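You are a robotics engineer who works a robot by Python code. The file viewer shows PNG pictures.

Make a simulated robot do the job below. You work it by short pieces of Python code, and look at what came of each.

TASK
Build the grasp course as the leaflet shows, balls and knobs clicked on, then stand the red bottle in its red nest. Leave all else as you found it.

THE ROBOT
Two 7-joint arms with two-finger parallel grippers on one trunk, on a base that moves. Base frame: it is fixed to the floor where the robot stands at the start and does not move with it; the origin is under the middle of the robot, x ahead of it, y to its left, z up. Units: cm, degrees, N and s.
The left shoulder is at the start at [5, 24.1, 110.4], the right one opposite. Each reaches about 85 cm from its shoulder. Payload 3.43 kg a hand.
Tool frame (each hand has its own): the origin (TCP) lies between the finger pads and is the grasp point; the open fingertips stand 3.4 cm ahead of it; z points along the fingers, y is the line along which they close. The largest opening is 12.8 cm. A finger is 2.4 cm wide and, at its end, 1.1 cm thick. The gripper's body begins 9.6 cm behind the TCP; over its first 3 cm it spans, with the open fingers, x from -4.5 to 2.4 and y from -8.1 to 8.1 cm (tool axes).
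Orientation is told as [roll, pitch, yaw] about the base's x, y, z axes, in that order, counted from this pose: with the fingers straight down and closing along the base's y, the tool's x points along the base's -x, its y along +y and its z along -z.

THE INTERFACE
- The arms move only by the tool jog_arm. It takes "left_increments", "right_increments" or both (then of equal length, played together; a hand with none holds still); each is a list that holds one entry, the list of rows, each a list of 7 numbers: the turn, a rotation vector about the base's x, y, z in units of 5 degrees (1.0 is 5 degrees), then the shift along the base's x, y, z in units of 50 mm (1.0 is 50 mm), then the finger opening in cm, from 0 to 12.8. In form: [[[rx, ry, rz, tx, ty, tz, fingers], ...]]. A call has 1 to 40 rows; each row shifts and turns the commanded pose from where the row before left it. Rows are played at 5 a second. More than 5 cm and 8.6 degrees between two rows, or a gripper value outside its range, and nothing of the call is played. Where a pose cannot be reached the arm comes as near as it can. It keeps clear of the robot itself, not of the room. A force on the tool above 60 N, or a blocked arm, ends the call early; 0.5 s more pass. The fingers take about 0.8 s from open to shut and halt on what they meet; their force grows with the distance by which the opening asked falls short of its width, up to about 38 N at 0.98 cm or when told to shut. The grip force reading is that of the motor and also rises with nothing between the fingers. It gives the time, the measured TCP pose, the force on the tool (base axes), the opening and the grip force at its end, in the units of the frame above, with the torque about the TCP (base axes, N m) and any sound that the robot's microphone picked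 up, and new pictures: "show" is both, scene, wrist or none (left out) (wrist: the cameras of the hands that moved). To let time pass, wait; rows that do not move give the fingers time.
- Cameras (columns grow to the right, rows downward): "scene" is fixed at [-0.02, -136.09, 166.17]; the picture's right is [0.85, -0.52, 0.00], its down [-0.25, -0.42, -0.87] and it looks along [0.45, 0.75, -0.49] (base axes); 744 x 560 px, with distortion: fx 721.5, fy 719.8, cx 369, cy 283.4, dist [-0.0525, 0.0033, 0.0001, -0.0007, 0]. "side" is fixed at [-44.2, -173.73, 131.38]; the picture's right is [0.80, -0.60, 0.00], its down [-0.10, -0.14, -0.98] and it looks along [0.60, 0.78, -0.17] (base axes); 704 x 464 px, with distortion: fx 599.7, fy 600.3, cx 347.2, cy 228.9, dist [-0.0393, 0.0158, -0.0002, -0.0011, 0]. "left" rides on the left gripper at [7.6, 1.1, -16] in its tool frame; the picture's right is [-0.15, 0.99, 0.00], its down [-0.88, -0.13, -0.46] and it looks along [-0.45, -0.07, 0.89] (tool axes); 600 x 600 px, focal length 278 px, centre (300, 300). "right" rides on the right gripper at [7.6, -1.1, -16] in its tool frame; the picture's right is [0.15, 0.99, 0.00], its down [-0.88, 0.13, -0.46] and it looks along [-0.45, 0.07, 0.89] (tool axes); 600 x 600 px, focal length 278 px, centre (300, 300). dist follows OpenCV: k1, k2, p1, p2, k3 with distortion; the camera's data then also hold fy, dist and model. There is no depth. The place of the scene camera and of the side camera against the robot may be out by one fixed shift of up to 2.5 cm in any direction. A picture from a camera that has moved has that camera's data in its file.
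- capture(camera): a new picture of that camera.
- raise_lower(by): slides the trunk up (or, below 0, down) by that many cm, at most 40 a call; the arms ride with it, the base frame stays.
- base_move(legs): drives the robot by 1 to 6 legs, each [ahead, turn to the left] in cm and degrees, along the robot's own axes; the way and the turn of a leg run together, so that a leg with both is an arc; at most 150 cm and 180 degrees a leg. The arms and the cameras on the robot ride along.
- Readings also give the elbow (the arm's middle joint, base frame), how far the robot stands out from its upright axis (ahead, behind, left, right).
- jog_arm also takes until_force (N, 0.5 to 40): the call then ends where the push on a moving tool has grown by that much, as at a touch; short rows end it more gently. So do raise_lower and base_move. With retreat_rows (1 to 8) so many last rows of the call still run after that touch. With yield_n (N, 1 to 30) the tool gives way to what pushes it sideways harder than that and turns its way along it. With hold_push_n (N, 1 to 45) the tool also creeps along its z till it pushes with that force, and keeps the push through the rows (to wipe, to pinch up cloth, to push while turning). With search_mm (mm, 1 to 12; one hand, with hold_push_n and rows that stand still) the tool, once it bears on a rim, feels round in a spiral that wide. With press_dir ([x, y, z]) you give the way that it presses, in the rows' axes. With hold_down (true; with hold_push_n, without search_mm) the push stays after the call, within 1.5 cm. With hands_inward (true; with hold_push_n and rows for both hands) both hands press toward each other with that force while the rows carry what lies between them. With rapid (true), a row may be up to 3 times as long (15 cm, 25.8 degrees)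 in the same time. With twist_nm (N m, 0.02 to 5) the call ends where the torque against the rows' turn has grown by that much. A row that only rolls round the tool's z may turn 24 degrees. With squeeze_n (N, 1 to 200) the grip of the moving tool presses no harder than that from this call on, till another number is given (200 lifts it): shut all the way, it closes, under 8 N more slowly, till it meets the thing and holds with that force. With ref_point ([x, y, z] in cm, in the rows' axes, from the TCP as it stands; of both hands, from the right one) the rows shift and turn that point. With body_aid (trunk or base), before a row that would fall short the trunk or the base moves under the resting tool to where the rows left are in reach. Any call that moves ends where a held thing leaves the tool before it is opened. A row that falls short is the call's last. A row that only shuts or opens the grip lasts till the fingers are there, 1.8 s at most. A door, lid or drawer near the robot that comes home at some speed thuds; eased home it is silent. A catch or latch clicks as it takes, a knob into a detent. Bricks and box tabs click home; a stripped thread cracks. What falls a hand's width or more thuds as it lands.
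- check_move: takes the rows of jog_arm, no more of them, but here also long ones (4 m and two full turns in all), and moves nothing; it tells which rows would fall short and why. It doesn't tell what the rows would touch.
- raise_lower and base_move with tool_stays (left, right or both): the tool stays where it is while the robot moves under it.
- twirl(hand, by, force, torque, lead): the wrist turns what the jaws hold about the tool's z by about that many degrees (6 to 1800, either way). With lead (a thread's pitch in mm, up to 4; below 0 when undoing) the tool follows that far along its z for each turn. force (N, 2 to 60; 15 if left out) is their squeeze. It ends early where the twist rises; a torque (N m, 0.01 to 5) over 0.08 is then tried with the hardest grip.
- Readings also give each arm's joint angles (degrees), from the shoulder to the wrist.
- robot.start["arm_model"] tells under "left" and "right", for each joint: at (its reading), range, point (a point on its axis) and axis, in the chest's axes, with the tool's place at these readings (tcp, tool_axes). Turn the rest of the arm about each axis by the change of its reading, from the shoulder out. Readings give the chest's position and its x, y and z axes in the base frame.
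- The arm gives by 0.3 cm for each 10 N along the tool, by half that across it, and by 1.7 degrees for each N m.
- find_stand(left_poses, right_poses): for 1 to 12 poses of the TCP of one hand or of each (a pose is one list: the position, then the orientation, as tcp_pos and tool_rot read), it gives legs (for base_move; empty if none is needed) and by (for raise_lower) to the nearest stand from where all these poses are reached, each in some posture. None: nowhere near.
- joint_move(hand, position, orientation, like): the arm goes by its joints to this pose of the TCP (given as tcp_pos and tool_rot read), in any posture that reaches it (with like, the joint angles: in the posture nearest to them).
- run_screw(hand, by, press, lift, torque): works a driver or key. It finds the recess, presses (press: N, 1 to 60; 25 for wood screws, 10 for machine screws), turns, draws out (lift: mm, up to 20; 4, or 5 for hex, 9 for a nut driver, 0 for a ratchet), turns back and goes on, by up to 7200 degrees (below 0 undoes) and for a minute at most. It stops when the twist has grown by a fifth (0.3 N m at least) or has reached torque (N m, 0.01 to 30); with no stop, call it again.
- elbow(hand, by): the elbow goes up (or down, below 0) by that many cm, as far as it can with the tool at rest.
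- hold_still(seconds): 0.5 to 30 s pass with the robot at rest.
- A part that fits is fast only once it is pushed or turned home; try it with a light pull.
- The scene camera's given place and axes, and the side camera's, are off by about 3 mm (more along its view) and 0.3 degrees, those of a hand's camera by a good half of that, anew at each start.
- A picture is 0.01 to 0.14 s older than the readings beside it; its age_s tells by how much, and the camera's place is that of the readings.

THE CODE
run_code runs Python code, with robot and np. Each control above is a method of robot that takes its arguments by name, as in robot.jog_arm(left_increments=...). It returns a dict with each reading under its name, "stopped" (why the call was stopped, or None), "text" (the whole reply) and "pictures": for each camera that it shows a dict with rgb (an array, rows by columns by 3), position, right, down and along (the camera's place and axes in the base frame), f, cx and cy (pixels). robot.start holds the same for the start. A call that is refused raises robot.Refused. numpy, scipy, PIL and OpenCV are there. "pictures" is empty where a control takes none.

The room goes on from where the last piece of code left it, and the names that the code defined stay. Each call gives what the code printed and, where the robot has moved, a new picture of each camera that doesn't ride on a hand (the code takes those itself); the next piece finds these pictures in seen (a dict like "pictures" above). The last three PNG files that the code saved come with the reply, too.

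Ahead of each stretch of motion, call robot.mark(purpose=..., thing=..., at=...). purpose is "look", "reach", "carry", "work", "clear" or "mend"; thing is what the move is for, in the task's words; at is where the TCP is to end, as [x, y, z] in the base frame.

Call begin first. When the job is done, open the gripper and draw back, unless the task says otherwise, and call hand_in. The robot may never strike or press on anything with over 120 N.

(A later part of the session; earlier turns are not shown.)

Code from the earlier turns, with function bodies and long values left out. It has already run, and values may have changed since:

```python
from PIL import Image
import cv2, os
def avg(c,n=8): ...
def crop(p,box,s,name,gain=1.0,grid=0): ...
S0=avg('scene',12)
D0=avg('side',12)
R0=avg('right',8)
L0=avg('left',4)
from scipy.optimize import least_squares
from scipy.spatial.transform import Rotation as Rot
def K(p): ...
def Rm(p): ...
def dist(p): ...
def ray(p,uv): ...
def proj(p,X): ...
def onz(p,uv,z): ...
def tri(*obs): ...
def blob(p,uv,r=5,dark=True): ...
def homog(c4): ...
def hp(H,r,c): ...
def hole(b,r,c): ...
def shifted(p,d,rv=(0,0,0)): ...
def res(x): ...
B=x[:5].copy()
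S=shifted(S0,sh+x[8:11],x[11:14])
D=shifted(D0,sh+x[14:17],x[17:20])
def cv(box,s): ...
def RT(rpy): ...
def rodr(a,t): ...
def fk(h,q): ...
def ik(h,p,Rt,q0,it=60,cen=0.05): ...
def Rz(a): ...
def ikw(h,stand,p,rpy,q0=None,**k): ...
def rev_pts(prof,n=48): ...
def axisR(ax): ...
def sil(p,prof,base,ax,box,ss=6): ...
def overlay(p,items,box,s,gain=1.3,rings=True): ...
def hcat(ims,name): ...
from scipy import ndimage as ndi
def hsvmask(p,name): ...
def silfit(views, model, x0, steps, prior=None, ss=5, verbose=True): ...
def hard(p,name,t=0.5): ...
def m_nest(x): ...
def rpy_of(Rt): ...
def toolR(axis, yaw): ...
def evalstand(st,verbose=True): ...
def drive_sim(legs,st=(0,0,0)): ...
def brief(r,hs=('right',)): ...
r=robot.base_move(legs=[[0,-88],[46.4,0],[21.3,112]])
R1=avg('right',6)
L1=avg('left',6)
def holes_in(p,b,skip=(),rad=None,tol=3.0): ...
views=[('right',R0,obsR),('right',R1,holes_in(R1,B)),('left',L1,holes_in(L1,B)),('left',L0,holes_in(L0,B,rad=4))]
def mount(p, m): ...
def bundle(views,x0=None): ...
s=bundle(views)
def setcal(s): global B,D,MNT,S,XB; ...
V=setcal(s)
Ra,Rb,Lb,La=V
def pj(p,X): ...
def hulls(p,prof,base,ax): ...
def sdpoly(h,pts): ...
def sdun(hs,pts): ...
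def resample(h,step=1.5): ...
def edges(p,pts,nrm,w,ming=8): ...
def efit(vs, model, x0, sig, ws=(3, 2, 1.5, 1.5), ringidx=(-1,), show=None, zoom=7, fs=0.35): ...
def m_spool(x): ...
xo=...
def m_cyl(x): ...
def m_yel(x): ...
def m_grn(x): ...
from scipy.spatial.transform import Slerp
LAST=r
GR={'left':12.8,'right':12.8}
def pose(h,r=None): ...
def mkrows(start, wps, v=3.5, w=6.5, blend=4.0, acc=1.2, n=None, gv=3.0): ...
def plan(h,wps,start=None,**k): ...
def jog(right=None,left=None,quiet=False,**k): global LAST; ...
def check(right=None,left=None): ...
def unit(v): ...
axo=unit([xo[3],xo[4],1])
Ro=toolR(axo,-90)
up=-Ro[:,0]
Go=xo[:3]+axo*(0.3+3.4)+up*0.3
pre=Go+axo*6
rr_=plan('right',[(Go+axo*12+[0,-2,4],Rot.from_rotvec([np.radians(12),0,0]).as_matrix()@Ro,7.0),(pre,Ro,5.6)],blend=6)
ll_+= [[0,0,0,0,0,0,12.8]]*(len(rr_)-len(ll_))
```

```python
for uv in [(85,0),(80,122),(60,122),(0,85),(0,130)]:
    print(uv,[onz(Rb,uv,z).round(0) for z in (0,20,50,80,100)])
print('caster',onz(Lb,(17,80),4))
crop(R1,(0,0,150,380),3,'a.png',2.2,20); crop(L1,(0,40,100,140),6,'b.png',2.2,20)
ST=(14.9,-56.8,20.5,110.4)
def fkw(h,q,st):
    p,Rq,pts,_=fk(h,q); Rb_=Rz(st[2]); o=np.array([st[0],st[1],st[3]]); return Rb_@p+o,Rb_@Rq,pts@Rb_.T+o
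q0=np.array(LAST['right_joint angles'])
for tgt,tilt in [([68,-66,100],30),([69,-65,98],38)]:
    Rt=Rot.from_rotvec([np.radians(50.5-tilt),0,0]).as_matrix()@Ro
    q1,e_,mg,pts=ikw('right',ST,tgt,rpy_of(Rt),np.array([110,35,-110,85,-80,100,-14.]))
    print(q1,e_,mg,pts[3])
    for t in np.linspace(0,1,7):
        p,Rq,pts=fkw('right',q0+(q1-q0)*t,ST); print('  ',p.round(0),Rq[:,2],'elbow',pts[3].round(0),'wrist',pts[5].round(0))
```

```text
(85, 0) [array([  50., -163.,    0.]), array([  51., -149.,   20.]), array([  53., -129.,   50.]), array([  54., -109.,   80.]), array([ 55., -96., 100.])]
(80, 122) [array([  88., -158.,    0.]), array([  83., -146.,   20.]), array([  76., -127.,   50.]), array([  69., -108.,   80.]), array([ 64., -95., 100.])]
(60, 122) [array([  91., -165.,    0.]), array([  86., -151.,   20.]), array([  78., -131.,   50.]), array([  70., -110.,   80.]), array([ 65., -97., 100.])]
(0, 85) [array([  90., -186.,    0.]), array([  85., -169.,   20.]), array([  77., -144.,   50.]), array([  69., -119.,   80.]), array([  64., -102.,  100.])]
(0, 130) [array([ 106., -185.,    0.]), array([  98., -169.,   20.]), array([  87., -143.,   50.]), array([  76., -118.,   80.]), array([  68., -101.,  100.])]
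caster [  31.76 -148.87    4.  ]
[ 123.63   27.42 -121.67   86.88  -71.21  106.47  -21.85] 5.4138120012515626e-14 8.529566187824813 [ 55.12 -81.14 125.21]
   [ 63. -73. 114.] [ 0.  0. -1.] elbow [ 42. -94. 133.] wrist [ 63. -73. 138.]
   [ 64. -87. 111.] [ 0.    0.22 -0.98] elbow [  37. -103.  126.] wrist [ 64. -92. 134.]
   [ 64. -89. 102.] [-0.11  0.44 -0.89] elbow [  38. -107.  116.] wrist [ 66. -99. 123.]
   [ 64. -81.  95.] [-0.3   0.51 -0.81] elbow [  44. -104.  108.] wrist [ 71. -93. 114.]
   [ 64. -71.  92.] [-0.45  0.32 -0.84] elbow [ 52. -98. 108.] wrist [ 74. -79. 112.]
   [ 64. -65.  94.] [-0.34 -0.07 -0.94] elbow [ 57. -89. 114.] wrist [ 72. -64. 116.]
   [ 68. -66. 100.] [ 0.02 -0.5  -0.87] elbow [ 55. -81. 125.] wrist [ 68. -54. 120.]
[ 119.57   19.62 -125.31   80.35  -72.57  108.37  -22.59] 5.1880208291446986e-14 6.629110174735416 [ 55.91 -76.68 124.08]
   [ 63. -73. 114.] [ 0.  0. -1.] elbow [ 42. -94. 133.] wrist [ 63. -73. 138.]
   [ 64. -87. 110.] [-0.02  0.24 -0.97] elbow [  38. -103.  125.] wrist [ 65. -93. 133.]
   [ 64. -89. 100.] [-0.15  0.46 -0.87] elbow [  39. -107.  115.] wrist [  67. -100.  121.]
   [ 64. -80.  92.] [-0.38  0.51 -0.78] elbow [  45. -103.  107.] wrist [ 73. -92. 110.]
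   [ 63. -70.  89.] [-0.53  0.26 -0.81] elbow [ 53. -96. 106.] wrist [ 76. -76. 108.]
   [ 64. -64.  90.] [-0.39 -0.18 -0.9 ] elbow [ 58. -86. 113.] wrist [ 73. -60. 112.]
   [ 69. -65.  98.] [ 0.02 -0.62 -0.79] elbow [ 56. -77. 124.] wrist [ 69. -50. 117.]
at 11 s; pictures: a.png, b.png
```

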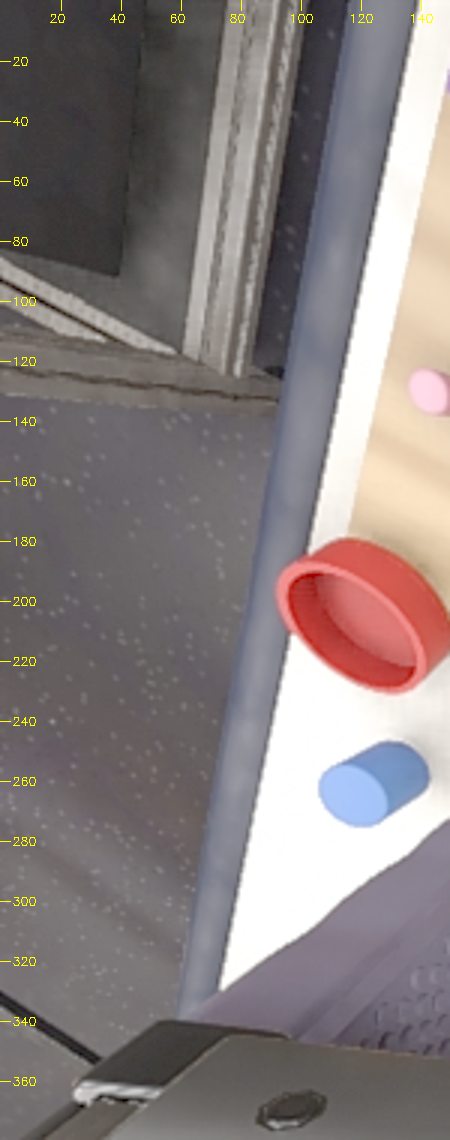

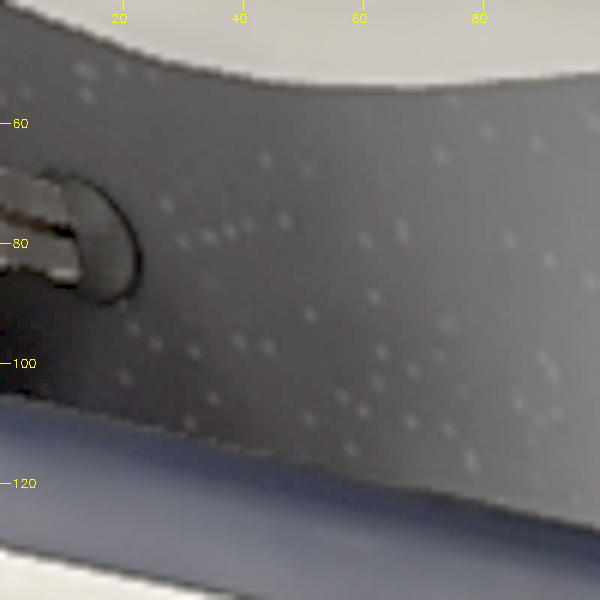

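```python
for tgt,tilt in [([67,-67,106],10),([67,-66,104],15),([68,-66,104],0),([68,-66,107],20)]:
    Rt=Rot.from_rotvec([np.radians(-tilt),0,0]).as_matrix()@RT([0,0,-60])
    for seed in ([110,45,-100,85,-80,100,-40.],[135,45,-120,85,-60,100,-40.]):
        q1,e_,mg,pts=ikw('right',ST,tgt,rpy_of(Rt),np.array(seed),cen=0.02)
        tr=np.array([fkw('right',q0+(q1-q0)*t,ST)[0] for t in np.linspace(0,1,21)])
        print(tgt,tilt,q1.round(0),round(e_,2),round(mg),pts[3].round(0),'minz',tr[:,2].min().round(1),'miny',tr[:,1].min().round(1),'maxx',tr[:,0].max().round(1))
```

```text
[67, -67, 106] 10 [ 128.   42. -110.   91.  -67.  106.  -55.] 0.0 9 [ 53. -89. 125.] minz 99.3 miny -89.5 maxx 67.0
[67, -67, 106] 10 [ 129.   42. -112.   91.  -66.  105.  -56.] 0.0 10 [ 53. -89. 125.] minz 99.3 miny -89.4 maxx 67.0
[67, -66, 104] 15 [ 127.   38. -113.   90.  -68.  105.  -54.] 0.0 10 [ 54. -87. 125.] minz 97.5 miny -89.3 maxx 67.0
[67, -66, 104] 15 [ 128.   38. -114.   90.  -67.  105.  -54.] 0.0 10 [ 54. -87. 125.] minz 97.5 miny -89.3 maxx 67.0
[68, -66, 104] 0 [ 122.   49. -103.   93.  -69.  100.  -56.] 0.0 15 [ 53. -92. 121.] minz 99.4 miny -89.5 maxx 68.0
[68, -66, 104] 0 [ 123.   48. -105.   93.  -68.   99.  -56.] 0.0 16 [ 53. -92. 122.] minz 99.3 miny -89.4 maxx 68.0
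[68, -66, 107] 20 [ 130.   32. -117.   83.  -66.  109.  -58.] 0.0 6 [ 53. -84. 127.] minz 97.6 miny -89.6 maxx 68.0
[68, -66, 107] 20 [ 131.   32. -118.   83.  -65.  109.  -58.] 0.0 6 [ 53. -84. 128.] minz 97.6 miny -89.6 maxx 68.0
at 11 s; pictures: none, as the robot has not moved
```

```python
robot.mark(purpose='reach',thing='orange spool',at=[float(v) for v in Go])
r=robot.joint_move(hand='right',position=[68,-66,104],orientation=[0,0,-60],like=[122,49,-103,93,-69,100,-56]); LAST=r; brief(r)
R2=avg('right',4)
rr_=plan('right',[(Go+axo*11+[0,-0.5,1.5],Rot.from_rotvec([np.radians(8),0,0]).as_matrix()@Ro,6.0),(pre,Ro,5.6)],blend=5)
ll_=plan('left',[([34,-22,111],RT([0,0,5]),None)],n=len(rr_))
check(rr_,ll_)
check(plan('right',[(Go+axo*11+[0,-0.5,1.5],Rot.from_rotvec([np.radians(8),0,0]).as_matrix()@Ro,6.0),(Go,Ro,5.6),(Go+[0,2,8],Ro,None),(hole(B,2,3)+[0,0,4],RT([0,0,-90]),None)],blend=0.1))
Image.fromarray(R2['rgb']).resize((1200,1200),Image.BICUBIC).save('a.png')
```

```text
t=16.8 stopped=None
 right: p=[68.02, -65.99, 104.0] rot=[-0.1, 0.1, -59.7] F=[0.4, 0.0, 1.2] T=[-0.01, 0.01, 0.03] w=12.82 g=0.1 q=[119.1, 49.2, -99.3, 92.6, -70.3, 101.9, -55.8]
13 rows: every row is in reach
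25 rows: every row is in reach
at 17 s; pictures: scene, side, a.png
```

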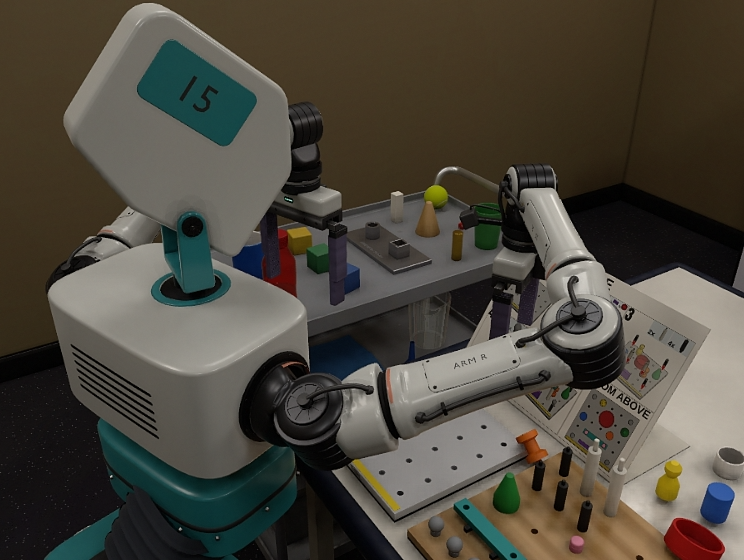

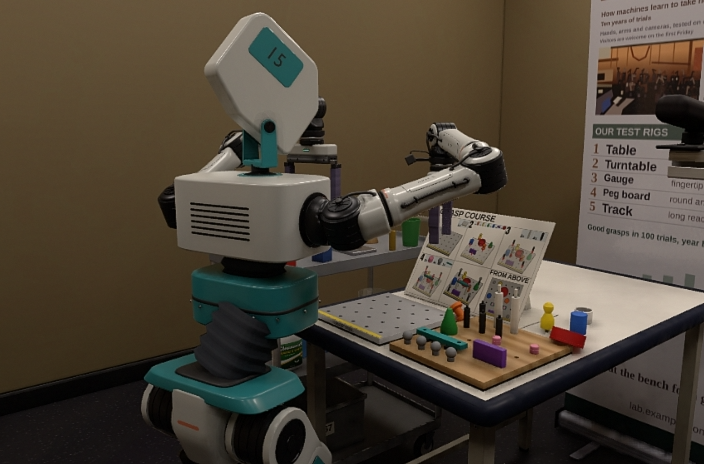

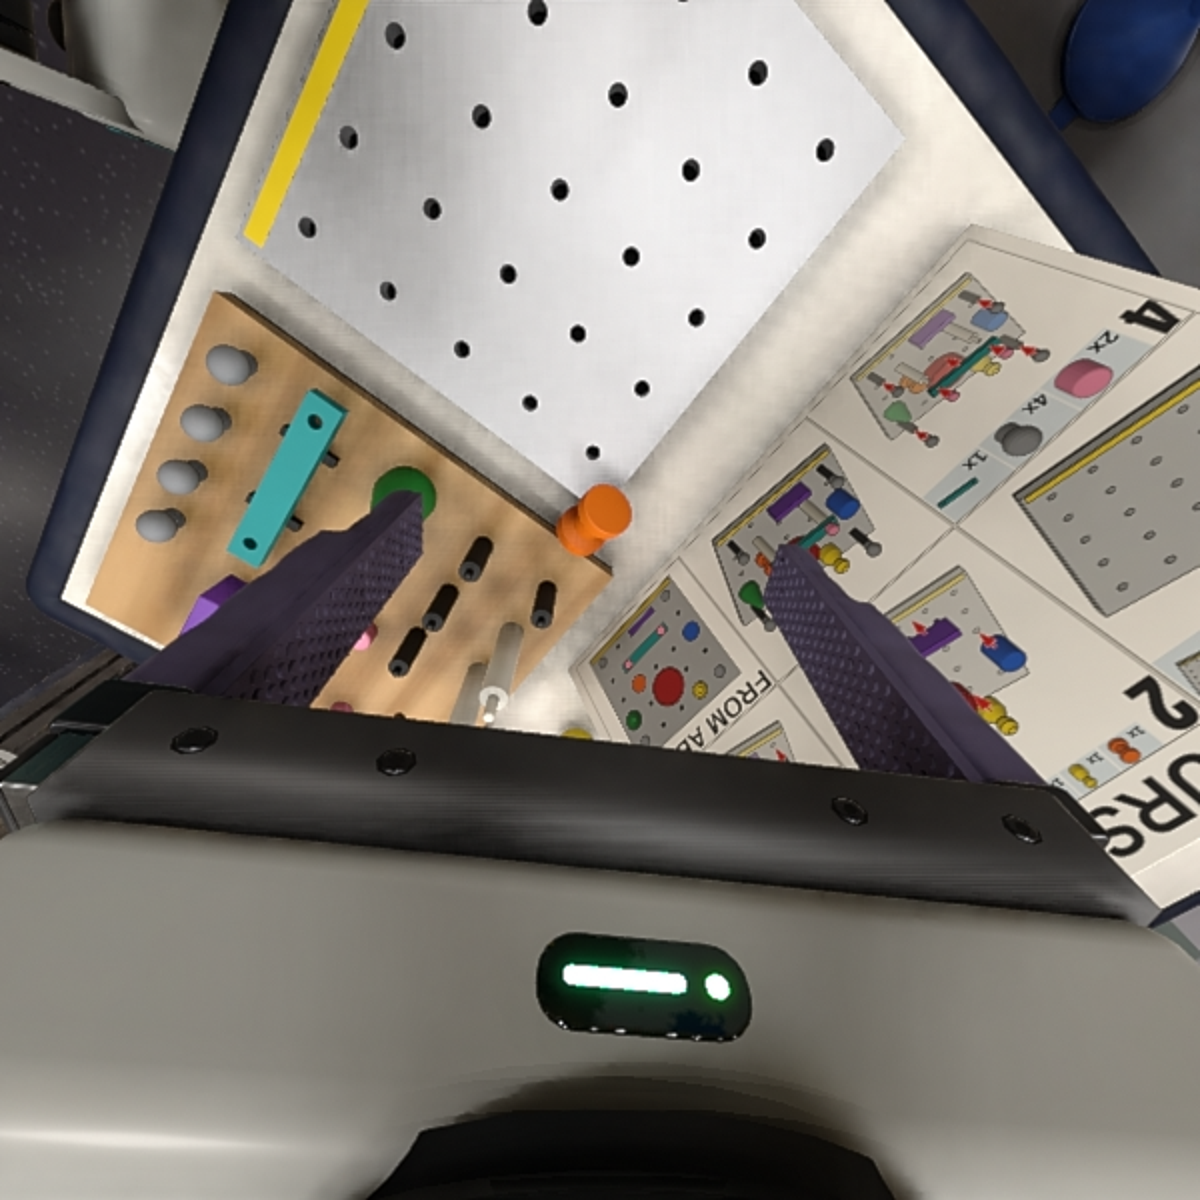

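```python
r=jog(rr_,ll_)
R3=avg('right',4)
HR=0.43
def hole_edge(p,X,u0=None,rad=HR):
    t=np.linspace(0,2*np.pi,28,endpoint=False); ring=pj(p,X+np.c_[rad*np.cos(t),rad*np.sin(t),0*t]); c0=pj(p,X[None])[0]
    tg=np.roll(ring,-1,0)-np.roll(ring,1,0); n=np.c_[tg[:,1],-tg[:,0]]; n/=np.linalg.norm(n,axis=1)[:,None]
    if ((ring-c0)*n).sum()<0: n=-n
    dsh=np.zeros(2) if u0 is None else u0-c0; sc=0.
    for w in (2,1.5,1.5):
        pts=ring+dsh+n*sc; e_,ok=edges(p,pts,n,w,ming=12)
        if ok.sum()<20: return None
        off=((e_-pts)*n).sum(1)[ok]; A=np.c_[n[ok],np.ones(ok.sum())]; wt=np.ones(len(off))
        for _ in range(4):
            so=np.linalg.lstsq(A*wt[:,None],off*wt,rcond=None)[0]; rs=off-A@so; wt=1/np.sqrt(1+(rs/.3)**2)
        dsh=dsh+so[:2]; sc+=so[2]
    if np.median(np.abs(rs))>0.3: return None
    return c0+dsh,sc*((X-p['position'])@p['along'])/p['f']
def holes2(p,b,skip=(),tol=4):
    ob=holes_in(p,b,skip,tol=tol); o={}; sc=[]
    for k,v in ob.items():
        q=hole_edge(p,hole(b,*k),v)
        if q is not None: o[k]=q[0]; sc.append(q[1])
    holes2.rad=HR+np.median(sc) if sc else None
    return o
raw=[('right',R0),('right',R1),('left',L1),('left',L0),('right',R2),('right',R3)]
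views=[views[0],None,None,views[3],None,None]
for i in (1,2,4,5):
    h,p=raw[i]; views[i]=(h,p,holes2(mount(p,MNT[h]),B)); print(len(views[i][2]),holes2.rad)
def rebundle():
    global V,s
    s=bundle(views,XB); V=setcal(s); x=s.x
    sd=np.sqrt(np.diag(np.linalg.inv(s.jac.T@s.jac)))
    print('B',x[:5].round(3).tolist(),sd[:5].round(3).tolist(),'\nmount',x[20:26].round(3).tolist(),sd[20:26].round(3).tolist(),'\nlast views',x[32:].reshape(-1,6)[-3:].round(3).tolist(),'rms',np.sqrt(np.mean(s.fun**2)).round(2))
rebundle()
xo2=efit([(S,None),(V[1],None),(V[4],None),(V[5],None)],m_spool,xo,[.3,.3,.3,.1,.1,.1,.1,.1,.1,.1],show='b.png')
Image.fromarray(R3['rgb']).resize((1200,1200),Image.BICUBIC).save('a.png')
```

```text
t=20.0 stopped=None
 right: p=[70.88, -65.2, 85.74] rot=[2.0, -50.4, -91.2] F=[0.0, 0.5, 0.1] T=[0.01, 0.02, 0.01] w=5.62 g=0.0 q=[99.6, 10.9, -128.0, 66.8, -84.4, 108.6, -21.2]
 left: p=[33.87, -21.86, 111.13] rot=[-0.3, 0.1, 5.2] F=[-0.6, -0.1, 0.2] T=[0.0, -0.01, 0.03] w=12.79 g=0.1 q=[129.0, 60.5, -83.8, 117.7, -51.2, 114.2, -128.3]
  left joints allow a turn about the tool's z of: [40.0, -310.0]
  right joints allow a turn about the tool's z of: [190.0, -150.0]
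23 0.48145096928898906
19 0.4781564888652271
20 0.5064021672959793
6 0.4725601672893512
B [57.264, -56.257, 79.905, 0.588, 5.399] [0.093, 0.085, 0.152, 0.082, 0.009] 
mount [0.002, -0.142, 0.238, -0.03, 0.163, 0.106] [0.097, 0.136, 0.108, 0.085, 0.077, 0.075] 
last views [[0.031, 0.003, 0.001, 0.02, -0.021, 0.018], [0.093, 0.1, -0.042, 0.044, -0.033, -0.006], [-0.163, -0.028, -0.015, 0.013, -0.0, 0.004]] rms 0.43
 fit [71.169, -72.449, 79.357, -0.032, 1.162, 1.866, 4.759, 0.956, 1.092, 0.437] sd [0.016, 0.021, 0.02, 0.006, 0.011, 0.006, 0.033, 0.039, 0.027, 0.068] n 445 med 0.18
at 20 s; pictures: scene, side, b.png, a.png
```

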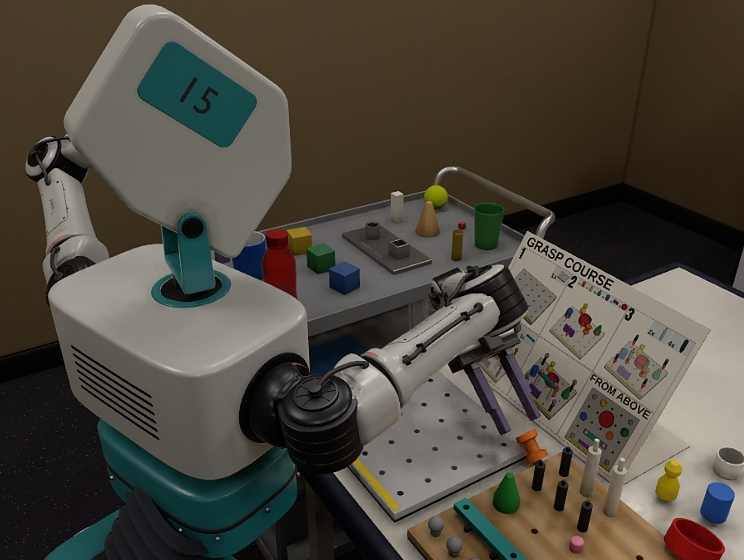

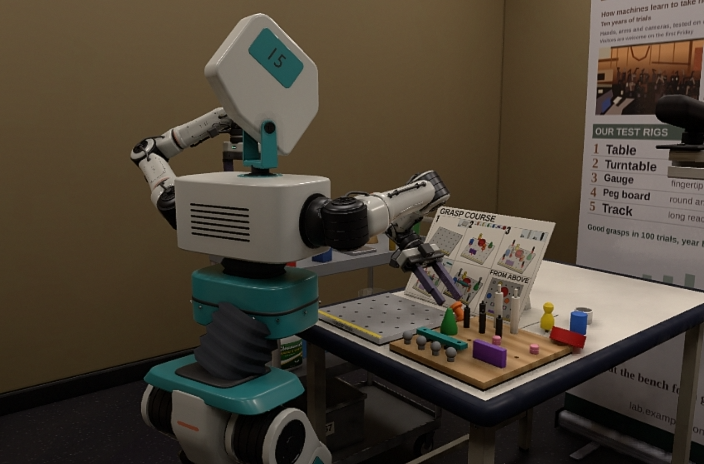

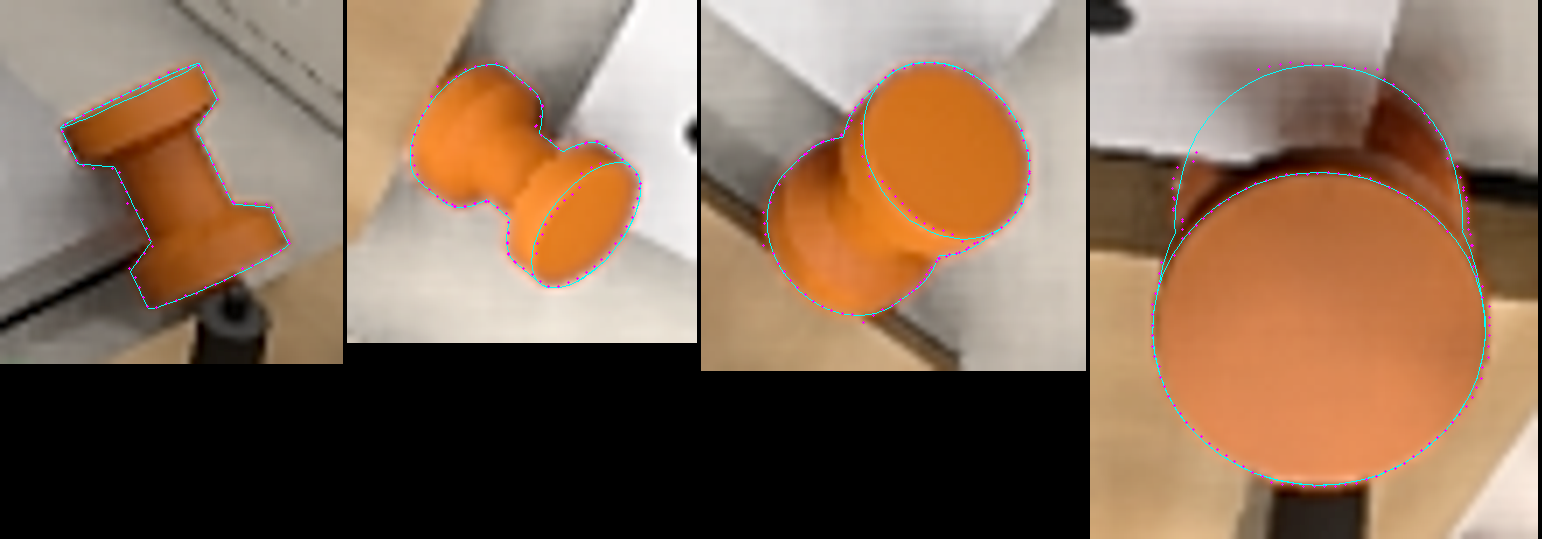

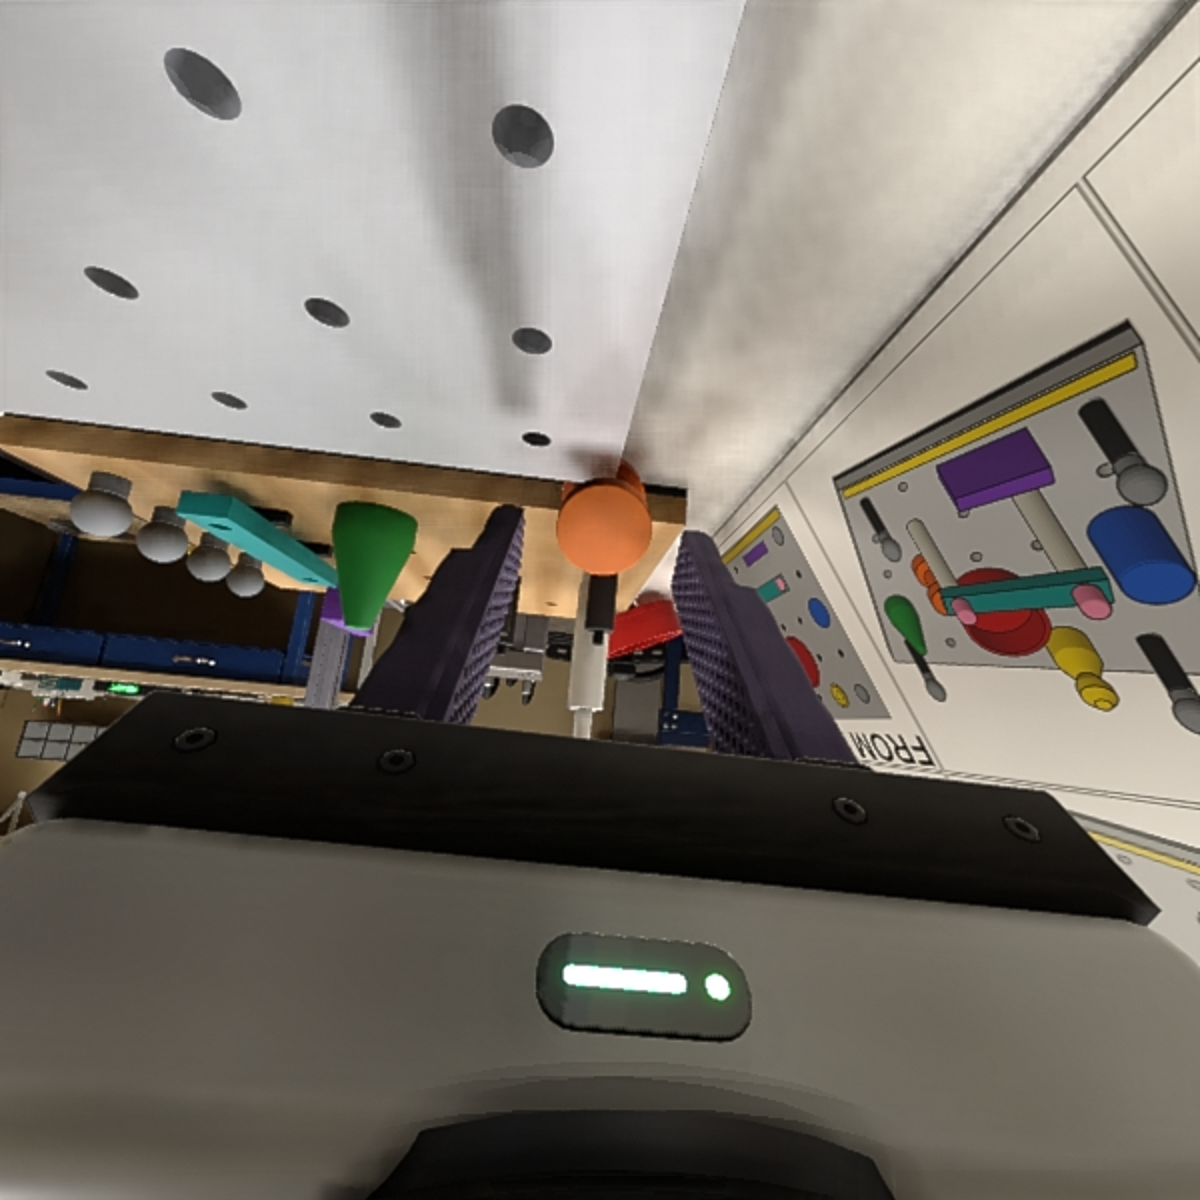

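```python
for rd,p in [(dict(right_tcp_pos=[39.71,-32.07,113.82],right_tool_rot=[0,.1,0]),R0),(dict(right_tcp_pos=[63.51,-72.97,113.78],right_tool_rot=[-.1,0,20.4]),R1),(dict(right_tcp_pos=[68.02,-65.99,104],right_tool_rot=[-.1,.1,-59.7]),R2),(LAST,R3)]:
    tp_,Rq=pose('right',rd); print((Rq.T@(p['position']-tp_)).round(3).tolist(),(Rm(p)@Rq).round(4).tolist())
c1=robot.capture(camera='right'); print(c1['pictures']['right']['position'],c1.get('right_tcp_pos')); print(c1['text'])
q=LAST['right_joint angles']; print(LAST['chest position'],LAST['chest axes'],LAST['robot x, y, heading']); print(fkw('right',q,(14.9,-56.8,20.45,110.43))[0])
crop(R3,(400,150,600,380),5,'a.png',1.0)
crop(R3,(220,20,360,300),4,'b.png',1.0,20)
```

```text
[7.448, -1.14, -15.977] [[0.1468, 0.9892, 0.0014], [-0.8804, 0.1313, -0.4557], [-0.451, 0.0657, 0.8901]]
[7.599, -1.182, -15.958] [[0.1481, 0.989, -0.0028], [-0.8808, 0.1306, -0.4551], [-0.4497, 0.0699, 0.8904]]
[7.447, -1.287, -16.025] [[0.1458, 0.9893, 0.0001], [-0.882, 0.1301, -0.4529], [-0.448, 0.066, 0.8916]]
[7.69, -0.971, -16.085] [[0.1456, 0.9893, 0.0019], [-0.8796, 0.1303, -0.4575], [-0.4529, 0.065, 0.8892]]
[ 69.71 -47.91  90.04] None
taken
[14.93, -56.74, 110.14] [[0.9366, 0.3505, 0.0], [-0.3505, 0.9366, -0.0001], [0.0, 0.0001, 1.0]] [14.93, -56.83, 20.5]
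[ 70.87 -65.27  85.98]
at 20 s; pictures: a.png, b.png
```

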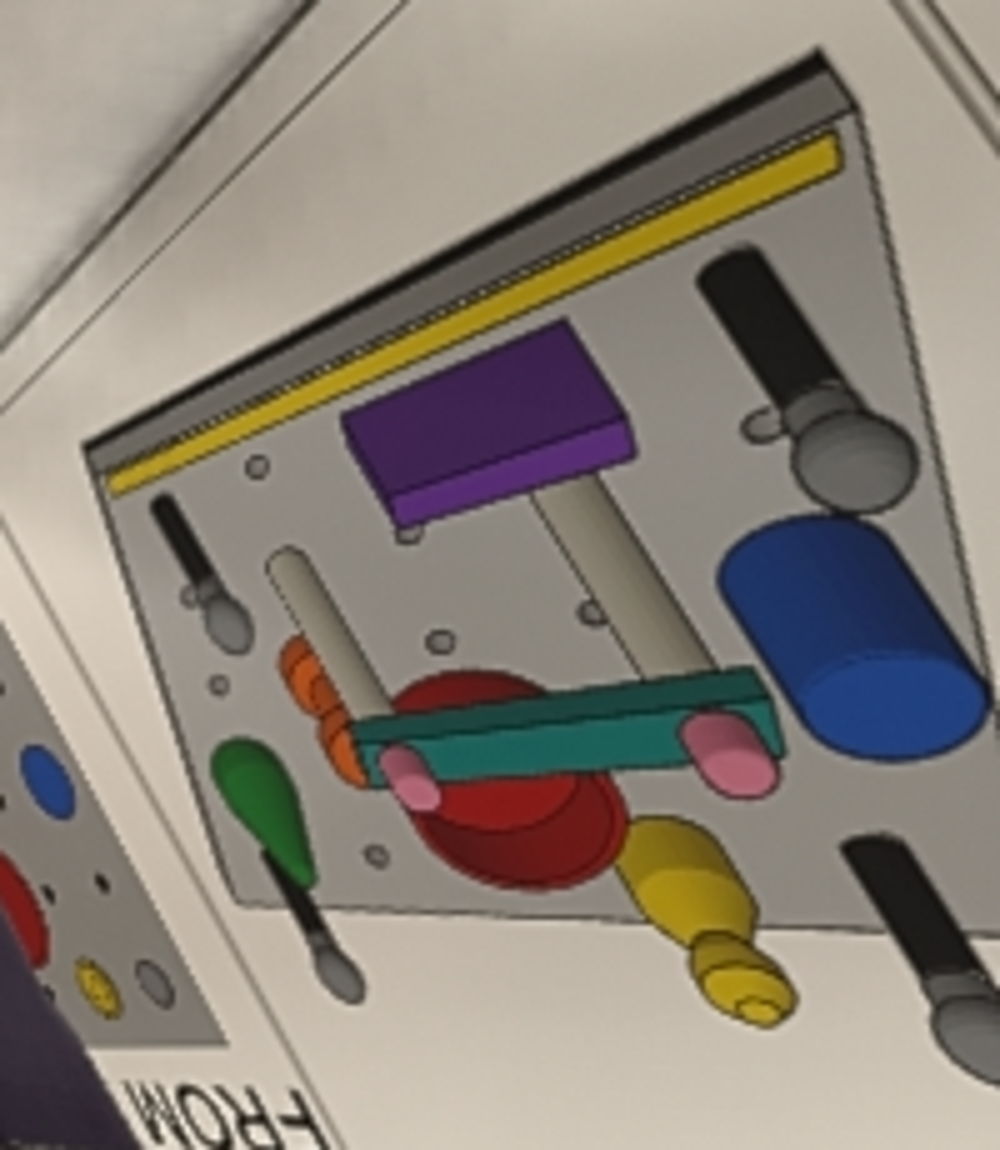

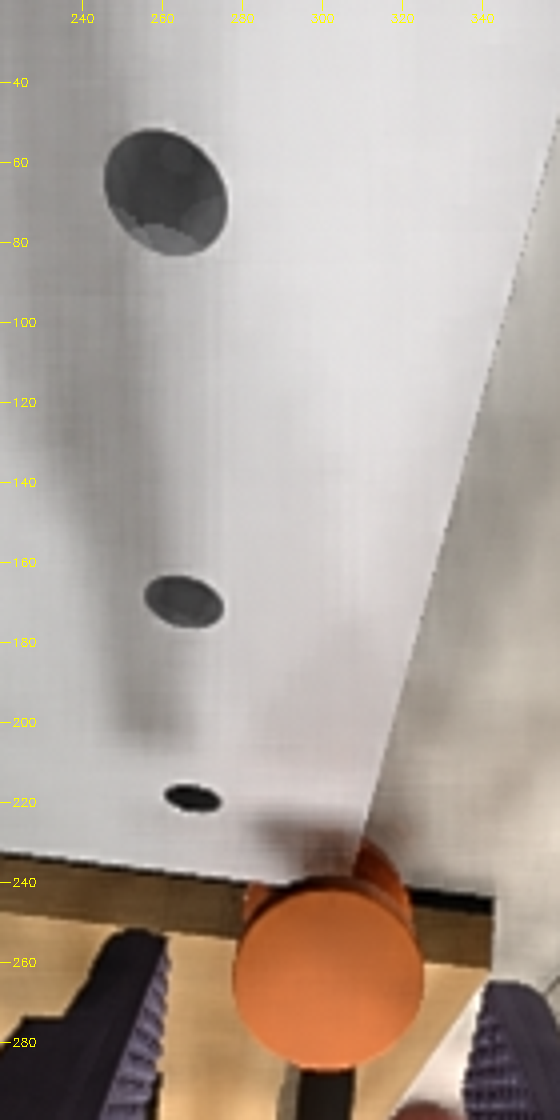

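```python
HR=0.48
NOM={'right':(np.array([7.6,-1.126,-16.]),Rm(dict(right=[.1466,.9892,0],down=[-.881,.1305,-.455],along=[-.450,.0667,.8905]))),
     'left':(np.array([7.6,1.126,-16.]),Rm(dict(right=[-.1466,.9892,0],down=[-.881,-.1305,-.455],along=[-.450,-.0667,.8905])))}
def setcam(p,pos,Rc):
    q=dict(p); q['position']=np.array(pos); q['right'],q['down'],q['along']=Rc; return q
def snap(h='right',n=4):
    p=avg(h,n); tp_,Rq=pose(h); c0,Rn=NOM[h]
    pos2=tp_+Rq@c0; Rc2=Rn@Rq.T
    U,_,Vt=np.linalg.svd(Rc2+Rm(p))
    return setcam(p,(pos2+p['position'])/2,U@Vt)
def camtool(h):
    c0,Rn=NOM[h]; q=mount(setcam({},c0,Rn),MNT[h]); return q['position'],Rm(q)
def tcp_of(p,h='right'):
    c,Rc=camtool(h); Rq=Rm(p).T@Rc; return p['position']-Rq@c,Rq
def locate(p,h='right',skip=(),extra=(),keep=True,verbose=True):
    p1=mount(p,MNT[h]); ob=holes2(p1,B,skip)
    X=np.array([hole(B,*k) for k in ob]+[e_[0] for e_ in extra]).reshape(-1,3); U=np.array([ob[k] for k in ob]+[e_[1] for e_ in extra]).reshape(-1,2)
    def res(z): return np.r_[((pj(shifted(p1,z[:3],z[3:]),X)-U)/.2).ravel(),z[:3]/.08,z[3:]/.1]
    so=least_squares(res,np.zeros(6),loss='soft_l1'); q=shifted(p1,so.x[:3],so.x[3:])
    if keep and len(ob)>=5: views.append((h,p,ob))
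    t_=tcp_of(q,h)
    if verbose: print(' locate n',len(ob),len(extra),'corr',so.x.round(2),'rms px',(np.sqrt(np.mean((so.fun[:-6]*.2)**2)).round(2) if len(X) else None),'tcp',t_[0],rpy_of(t_[1]))
    return q,t_
c3,t3=locate(snap(),keep=False)
xo2=efit([(S,None),(V[1],None),(V[4],None),(c3,lambda q:q[:,1]>248)],m_spool,xo2,[.3,.3,.3,.1,.1,.1,.1,.1,.1,.1])
axo=unit([xo2[3],xo2[4],1]); Ro=toolR(axo,-90); Go=xo2[:3]+axo*(0.3+3.4)-Ro[:,0]*0.3
print(Go,rpy_of(Ro))
rows=plan('right',[(Go+axo*4.5,Ro,5.2),(Go,Ro,5.2)],start=t3,v=1.5,acc=.7)
r=jog(rows,until_force=6)
```

```text
locate n 6 0 corr [-0.1   0.02  0.   -0.   -0.01 -0.02] rms px 0.12 tcp [ 70.84 -65.12  85.76] [  2.01 -50.49 -91.28]
 fit [71.16, -72.466, 79.389, -0.03, 1.182, 1.861, 4.755, 0.966, 1.089, 0.43] sd [0.02, 0.026, 0.031, 0.008, 0.02, 0.008, 0.032, 0.038, 0.028, 0.063] n 382 med 0.16
[ 71.09 -69.84  82.01] [  1.73 -49.75 -90.8 ]
t=23.0 stopped=None
 right: p=[71.4, -69.89, 82.05] rot=[1.7, -50.2, -90.7] F=[0.0, 0.2, -0.2] T=[0.01, 0.0, 0.0] w=5.2 g=0.0 q=[97.6, 17.3, -130.7, 72.2, -88.1, 103.2, -20.2]
  right joints allow a turn about the tool's z of: [190.0, -150.0]
at 23 s; pictures: scene, side
```

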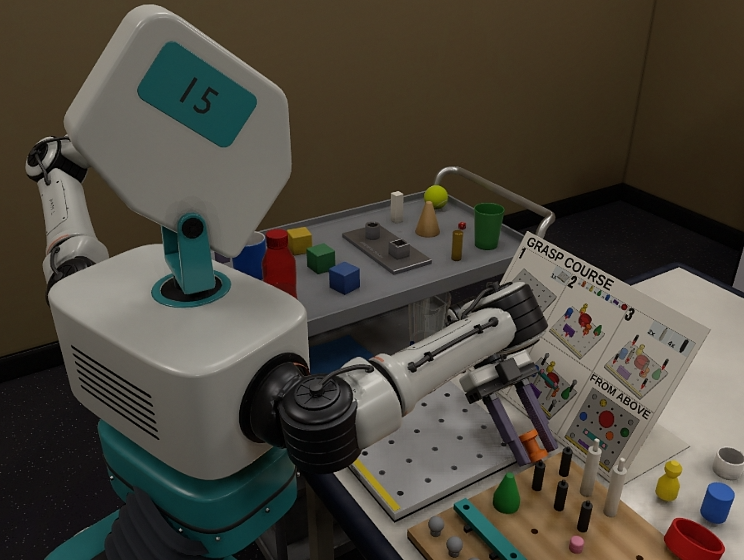

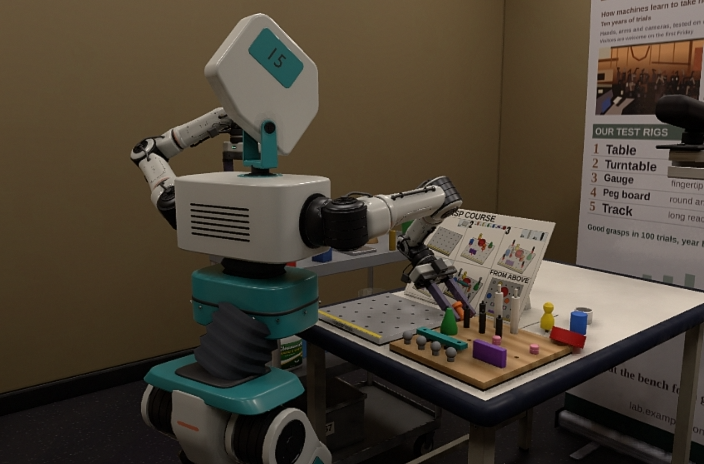

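```python
p4=snap(); c4,t4=locate(p4,keep=False)
im=overlay(c4,[m_spool(xo2)],(200,200,400,400),5,1.2)
def fingers(im,c,t_,w,box,z_):
    for sg in (-1,1):
        pts=np.array([[1.2,sg*w/2,-3],[1.2,sg*w/2,3.4],[-1.2,sg*w/2,3.4],[-1.2,sg*w/2,-3]])@t_[1].T+t_[0]
        u=(pj(c,pts)-box[:2]+.5)*z_-.5; cv2.polylines(im,[np.round(u).astype(np.int32)],False,(0,255,0),1)
fingers(im,c4,t4,5.2,(200,200,400,400),5); Image.fromarray(im).save('a.png')
```

```text
locate n 2 0 corr [-0.17 -0.01 -0.07  0.02  0.02  0.01] rms px 0.07 tcp [ 71.23 -69.91  81.95] [  1.68 -50.21 -90.68]
at 23 s; pictures: a.png
```

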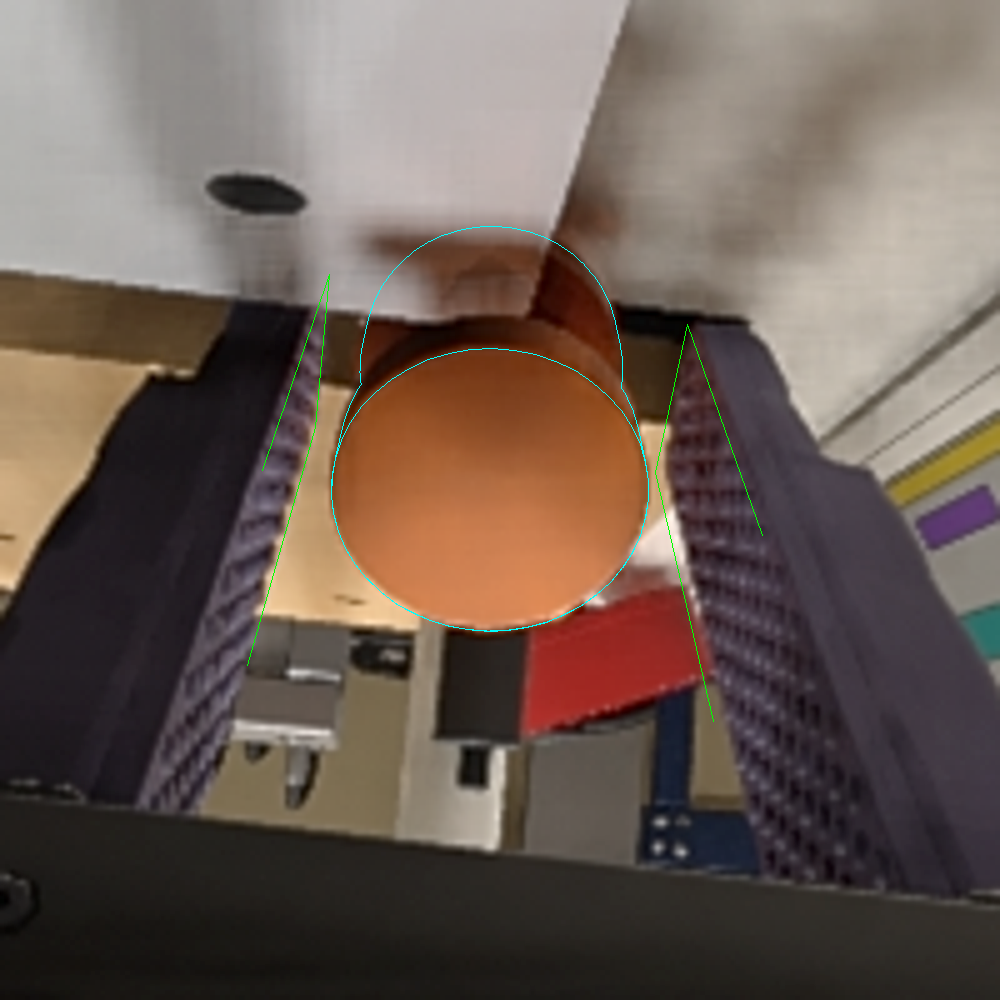

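```python
def Z(g,n=1): return [[0,0,0,0,0,0,float(g)] for _ in range(n)]
r=jog([[0,0,0,-0.16/5,0,0,4.6]]+Z(0,2),squeeze_n=25)
p5=snap(); crop(p5,(200,200,400,400),5,'a.png',1.2)
```

```text
t=24.5 stopped=None
 right: p=[71.28, -69.98, 82.03] rot=[2.1, -49.9, -91.1] F=[0.1, -0.5, 0.6] T=[-0.02, 0.0, 0.0] w=3.68 g=22.1 q=[97.8, 17.6, -130.5, 73.0, -88.1, 103.1, -19.6]
  right joints allow a turn about the tool's z of: [190.0, -150.0]
at 25 s; pictures: scene, side, a.png
```

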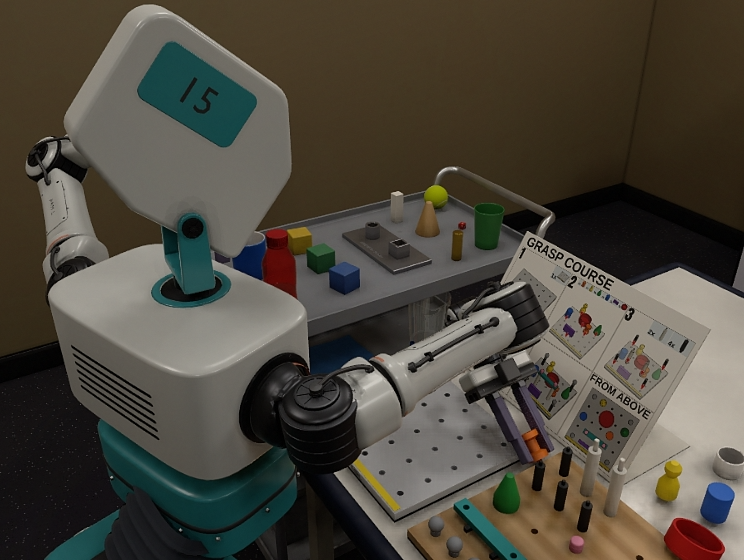

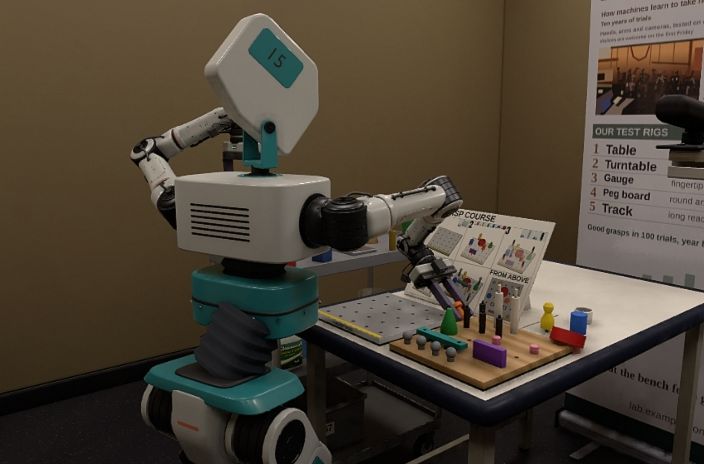

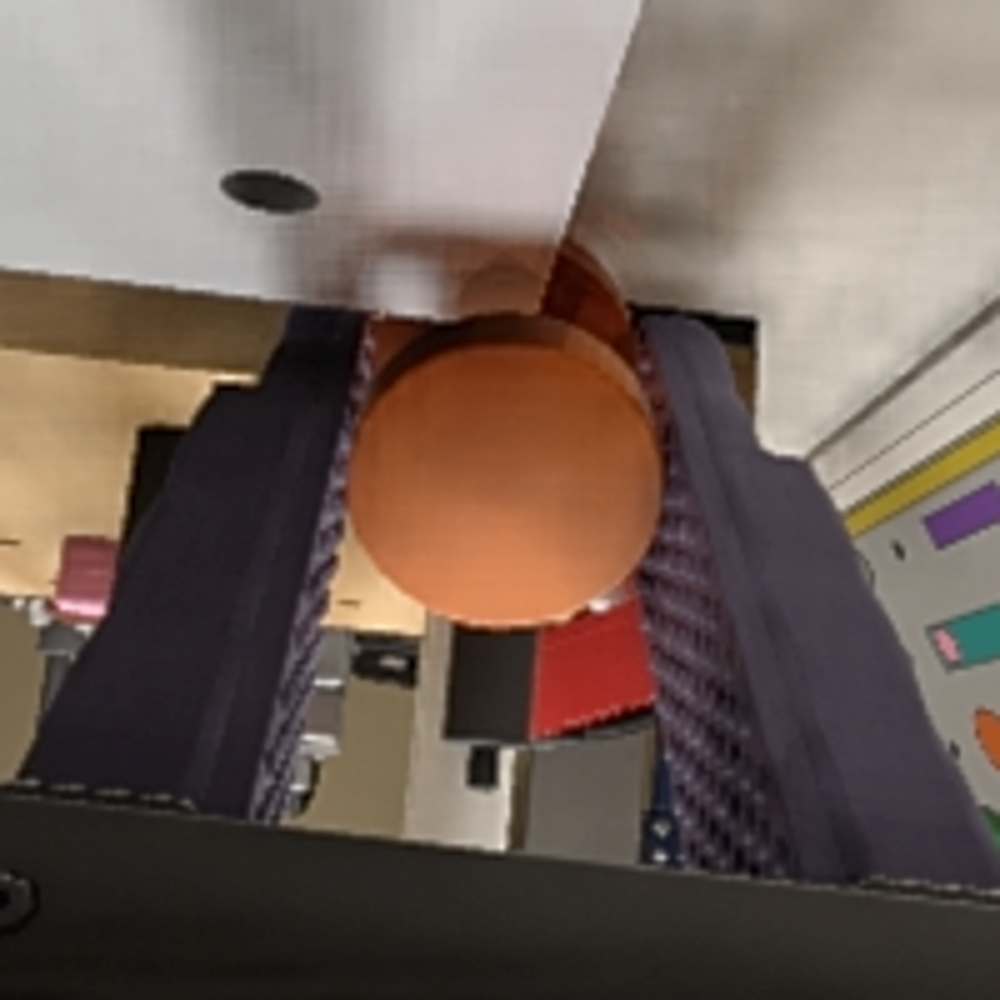

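```python
Rq=RT([0,0,-90]); H_=hole(B,2,3); T=H_+[0,-0.3,3.7]
robot.mark(purpose='carry',thing='orange spool',at=[float(v) for v in T])
p_,R_=pose('right')
rows=plan('right',[(p_+[0,0.5,4.5],R_,0),(T+[2,-1,6.5],Rot.from_rotvec([np.radians(-4),0,0]).as_matrix()@Rq,0),(T+[0,0,2.6],Rq,0)],blend=[3,4])
check(rows); r=jog(rows)
p6=snap(); c6,t6=locate(p6,skip=[(2,3)])
Image.fromarray(p6['rgb']).resize((1200,1200),Image.BICUBIC).save('a.png')
```

```text
13 rows: every row is in reach
t=27.1 stopped=stopped in row 11 (right hand): the held thing left the tool; the commanded pose is now the measured one
 right: p=[60.28, -63.46, 89.56] rot=[0.3, -9.8, -89.8] F=[0.1, 0.6, 0.1] T=[-0.02, -0.01, 0.04] w=1.88 g=0.0 q=[113.0, 43.7, -113.3, 113.1, -78.5, 87.1, -4.9]
  right joints allow a turn about the tool's z of: [180.0, -160.0]
  stopped in row 11 (right hand): the held thing left the tool; the commanded pose is now the measured one
 locate n 14 0 corr [ 0.07 -0.02  0.02 -0.04  0.01 -0.04] rms px 0.06 tcp [ 60.4  -63.55  89.6 ] [  0.3   -9.88 -89.84]
at 28 s; pictures: scene, side, a.png
```

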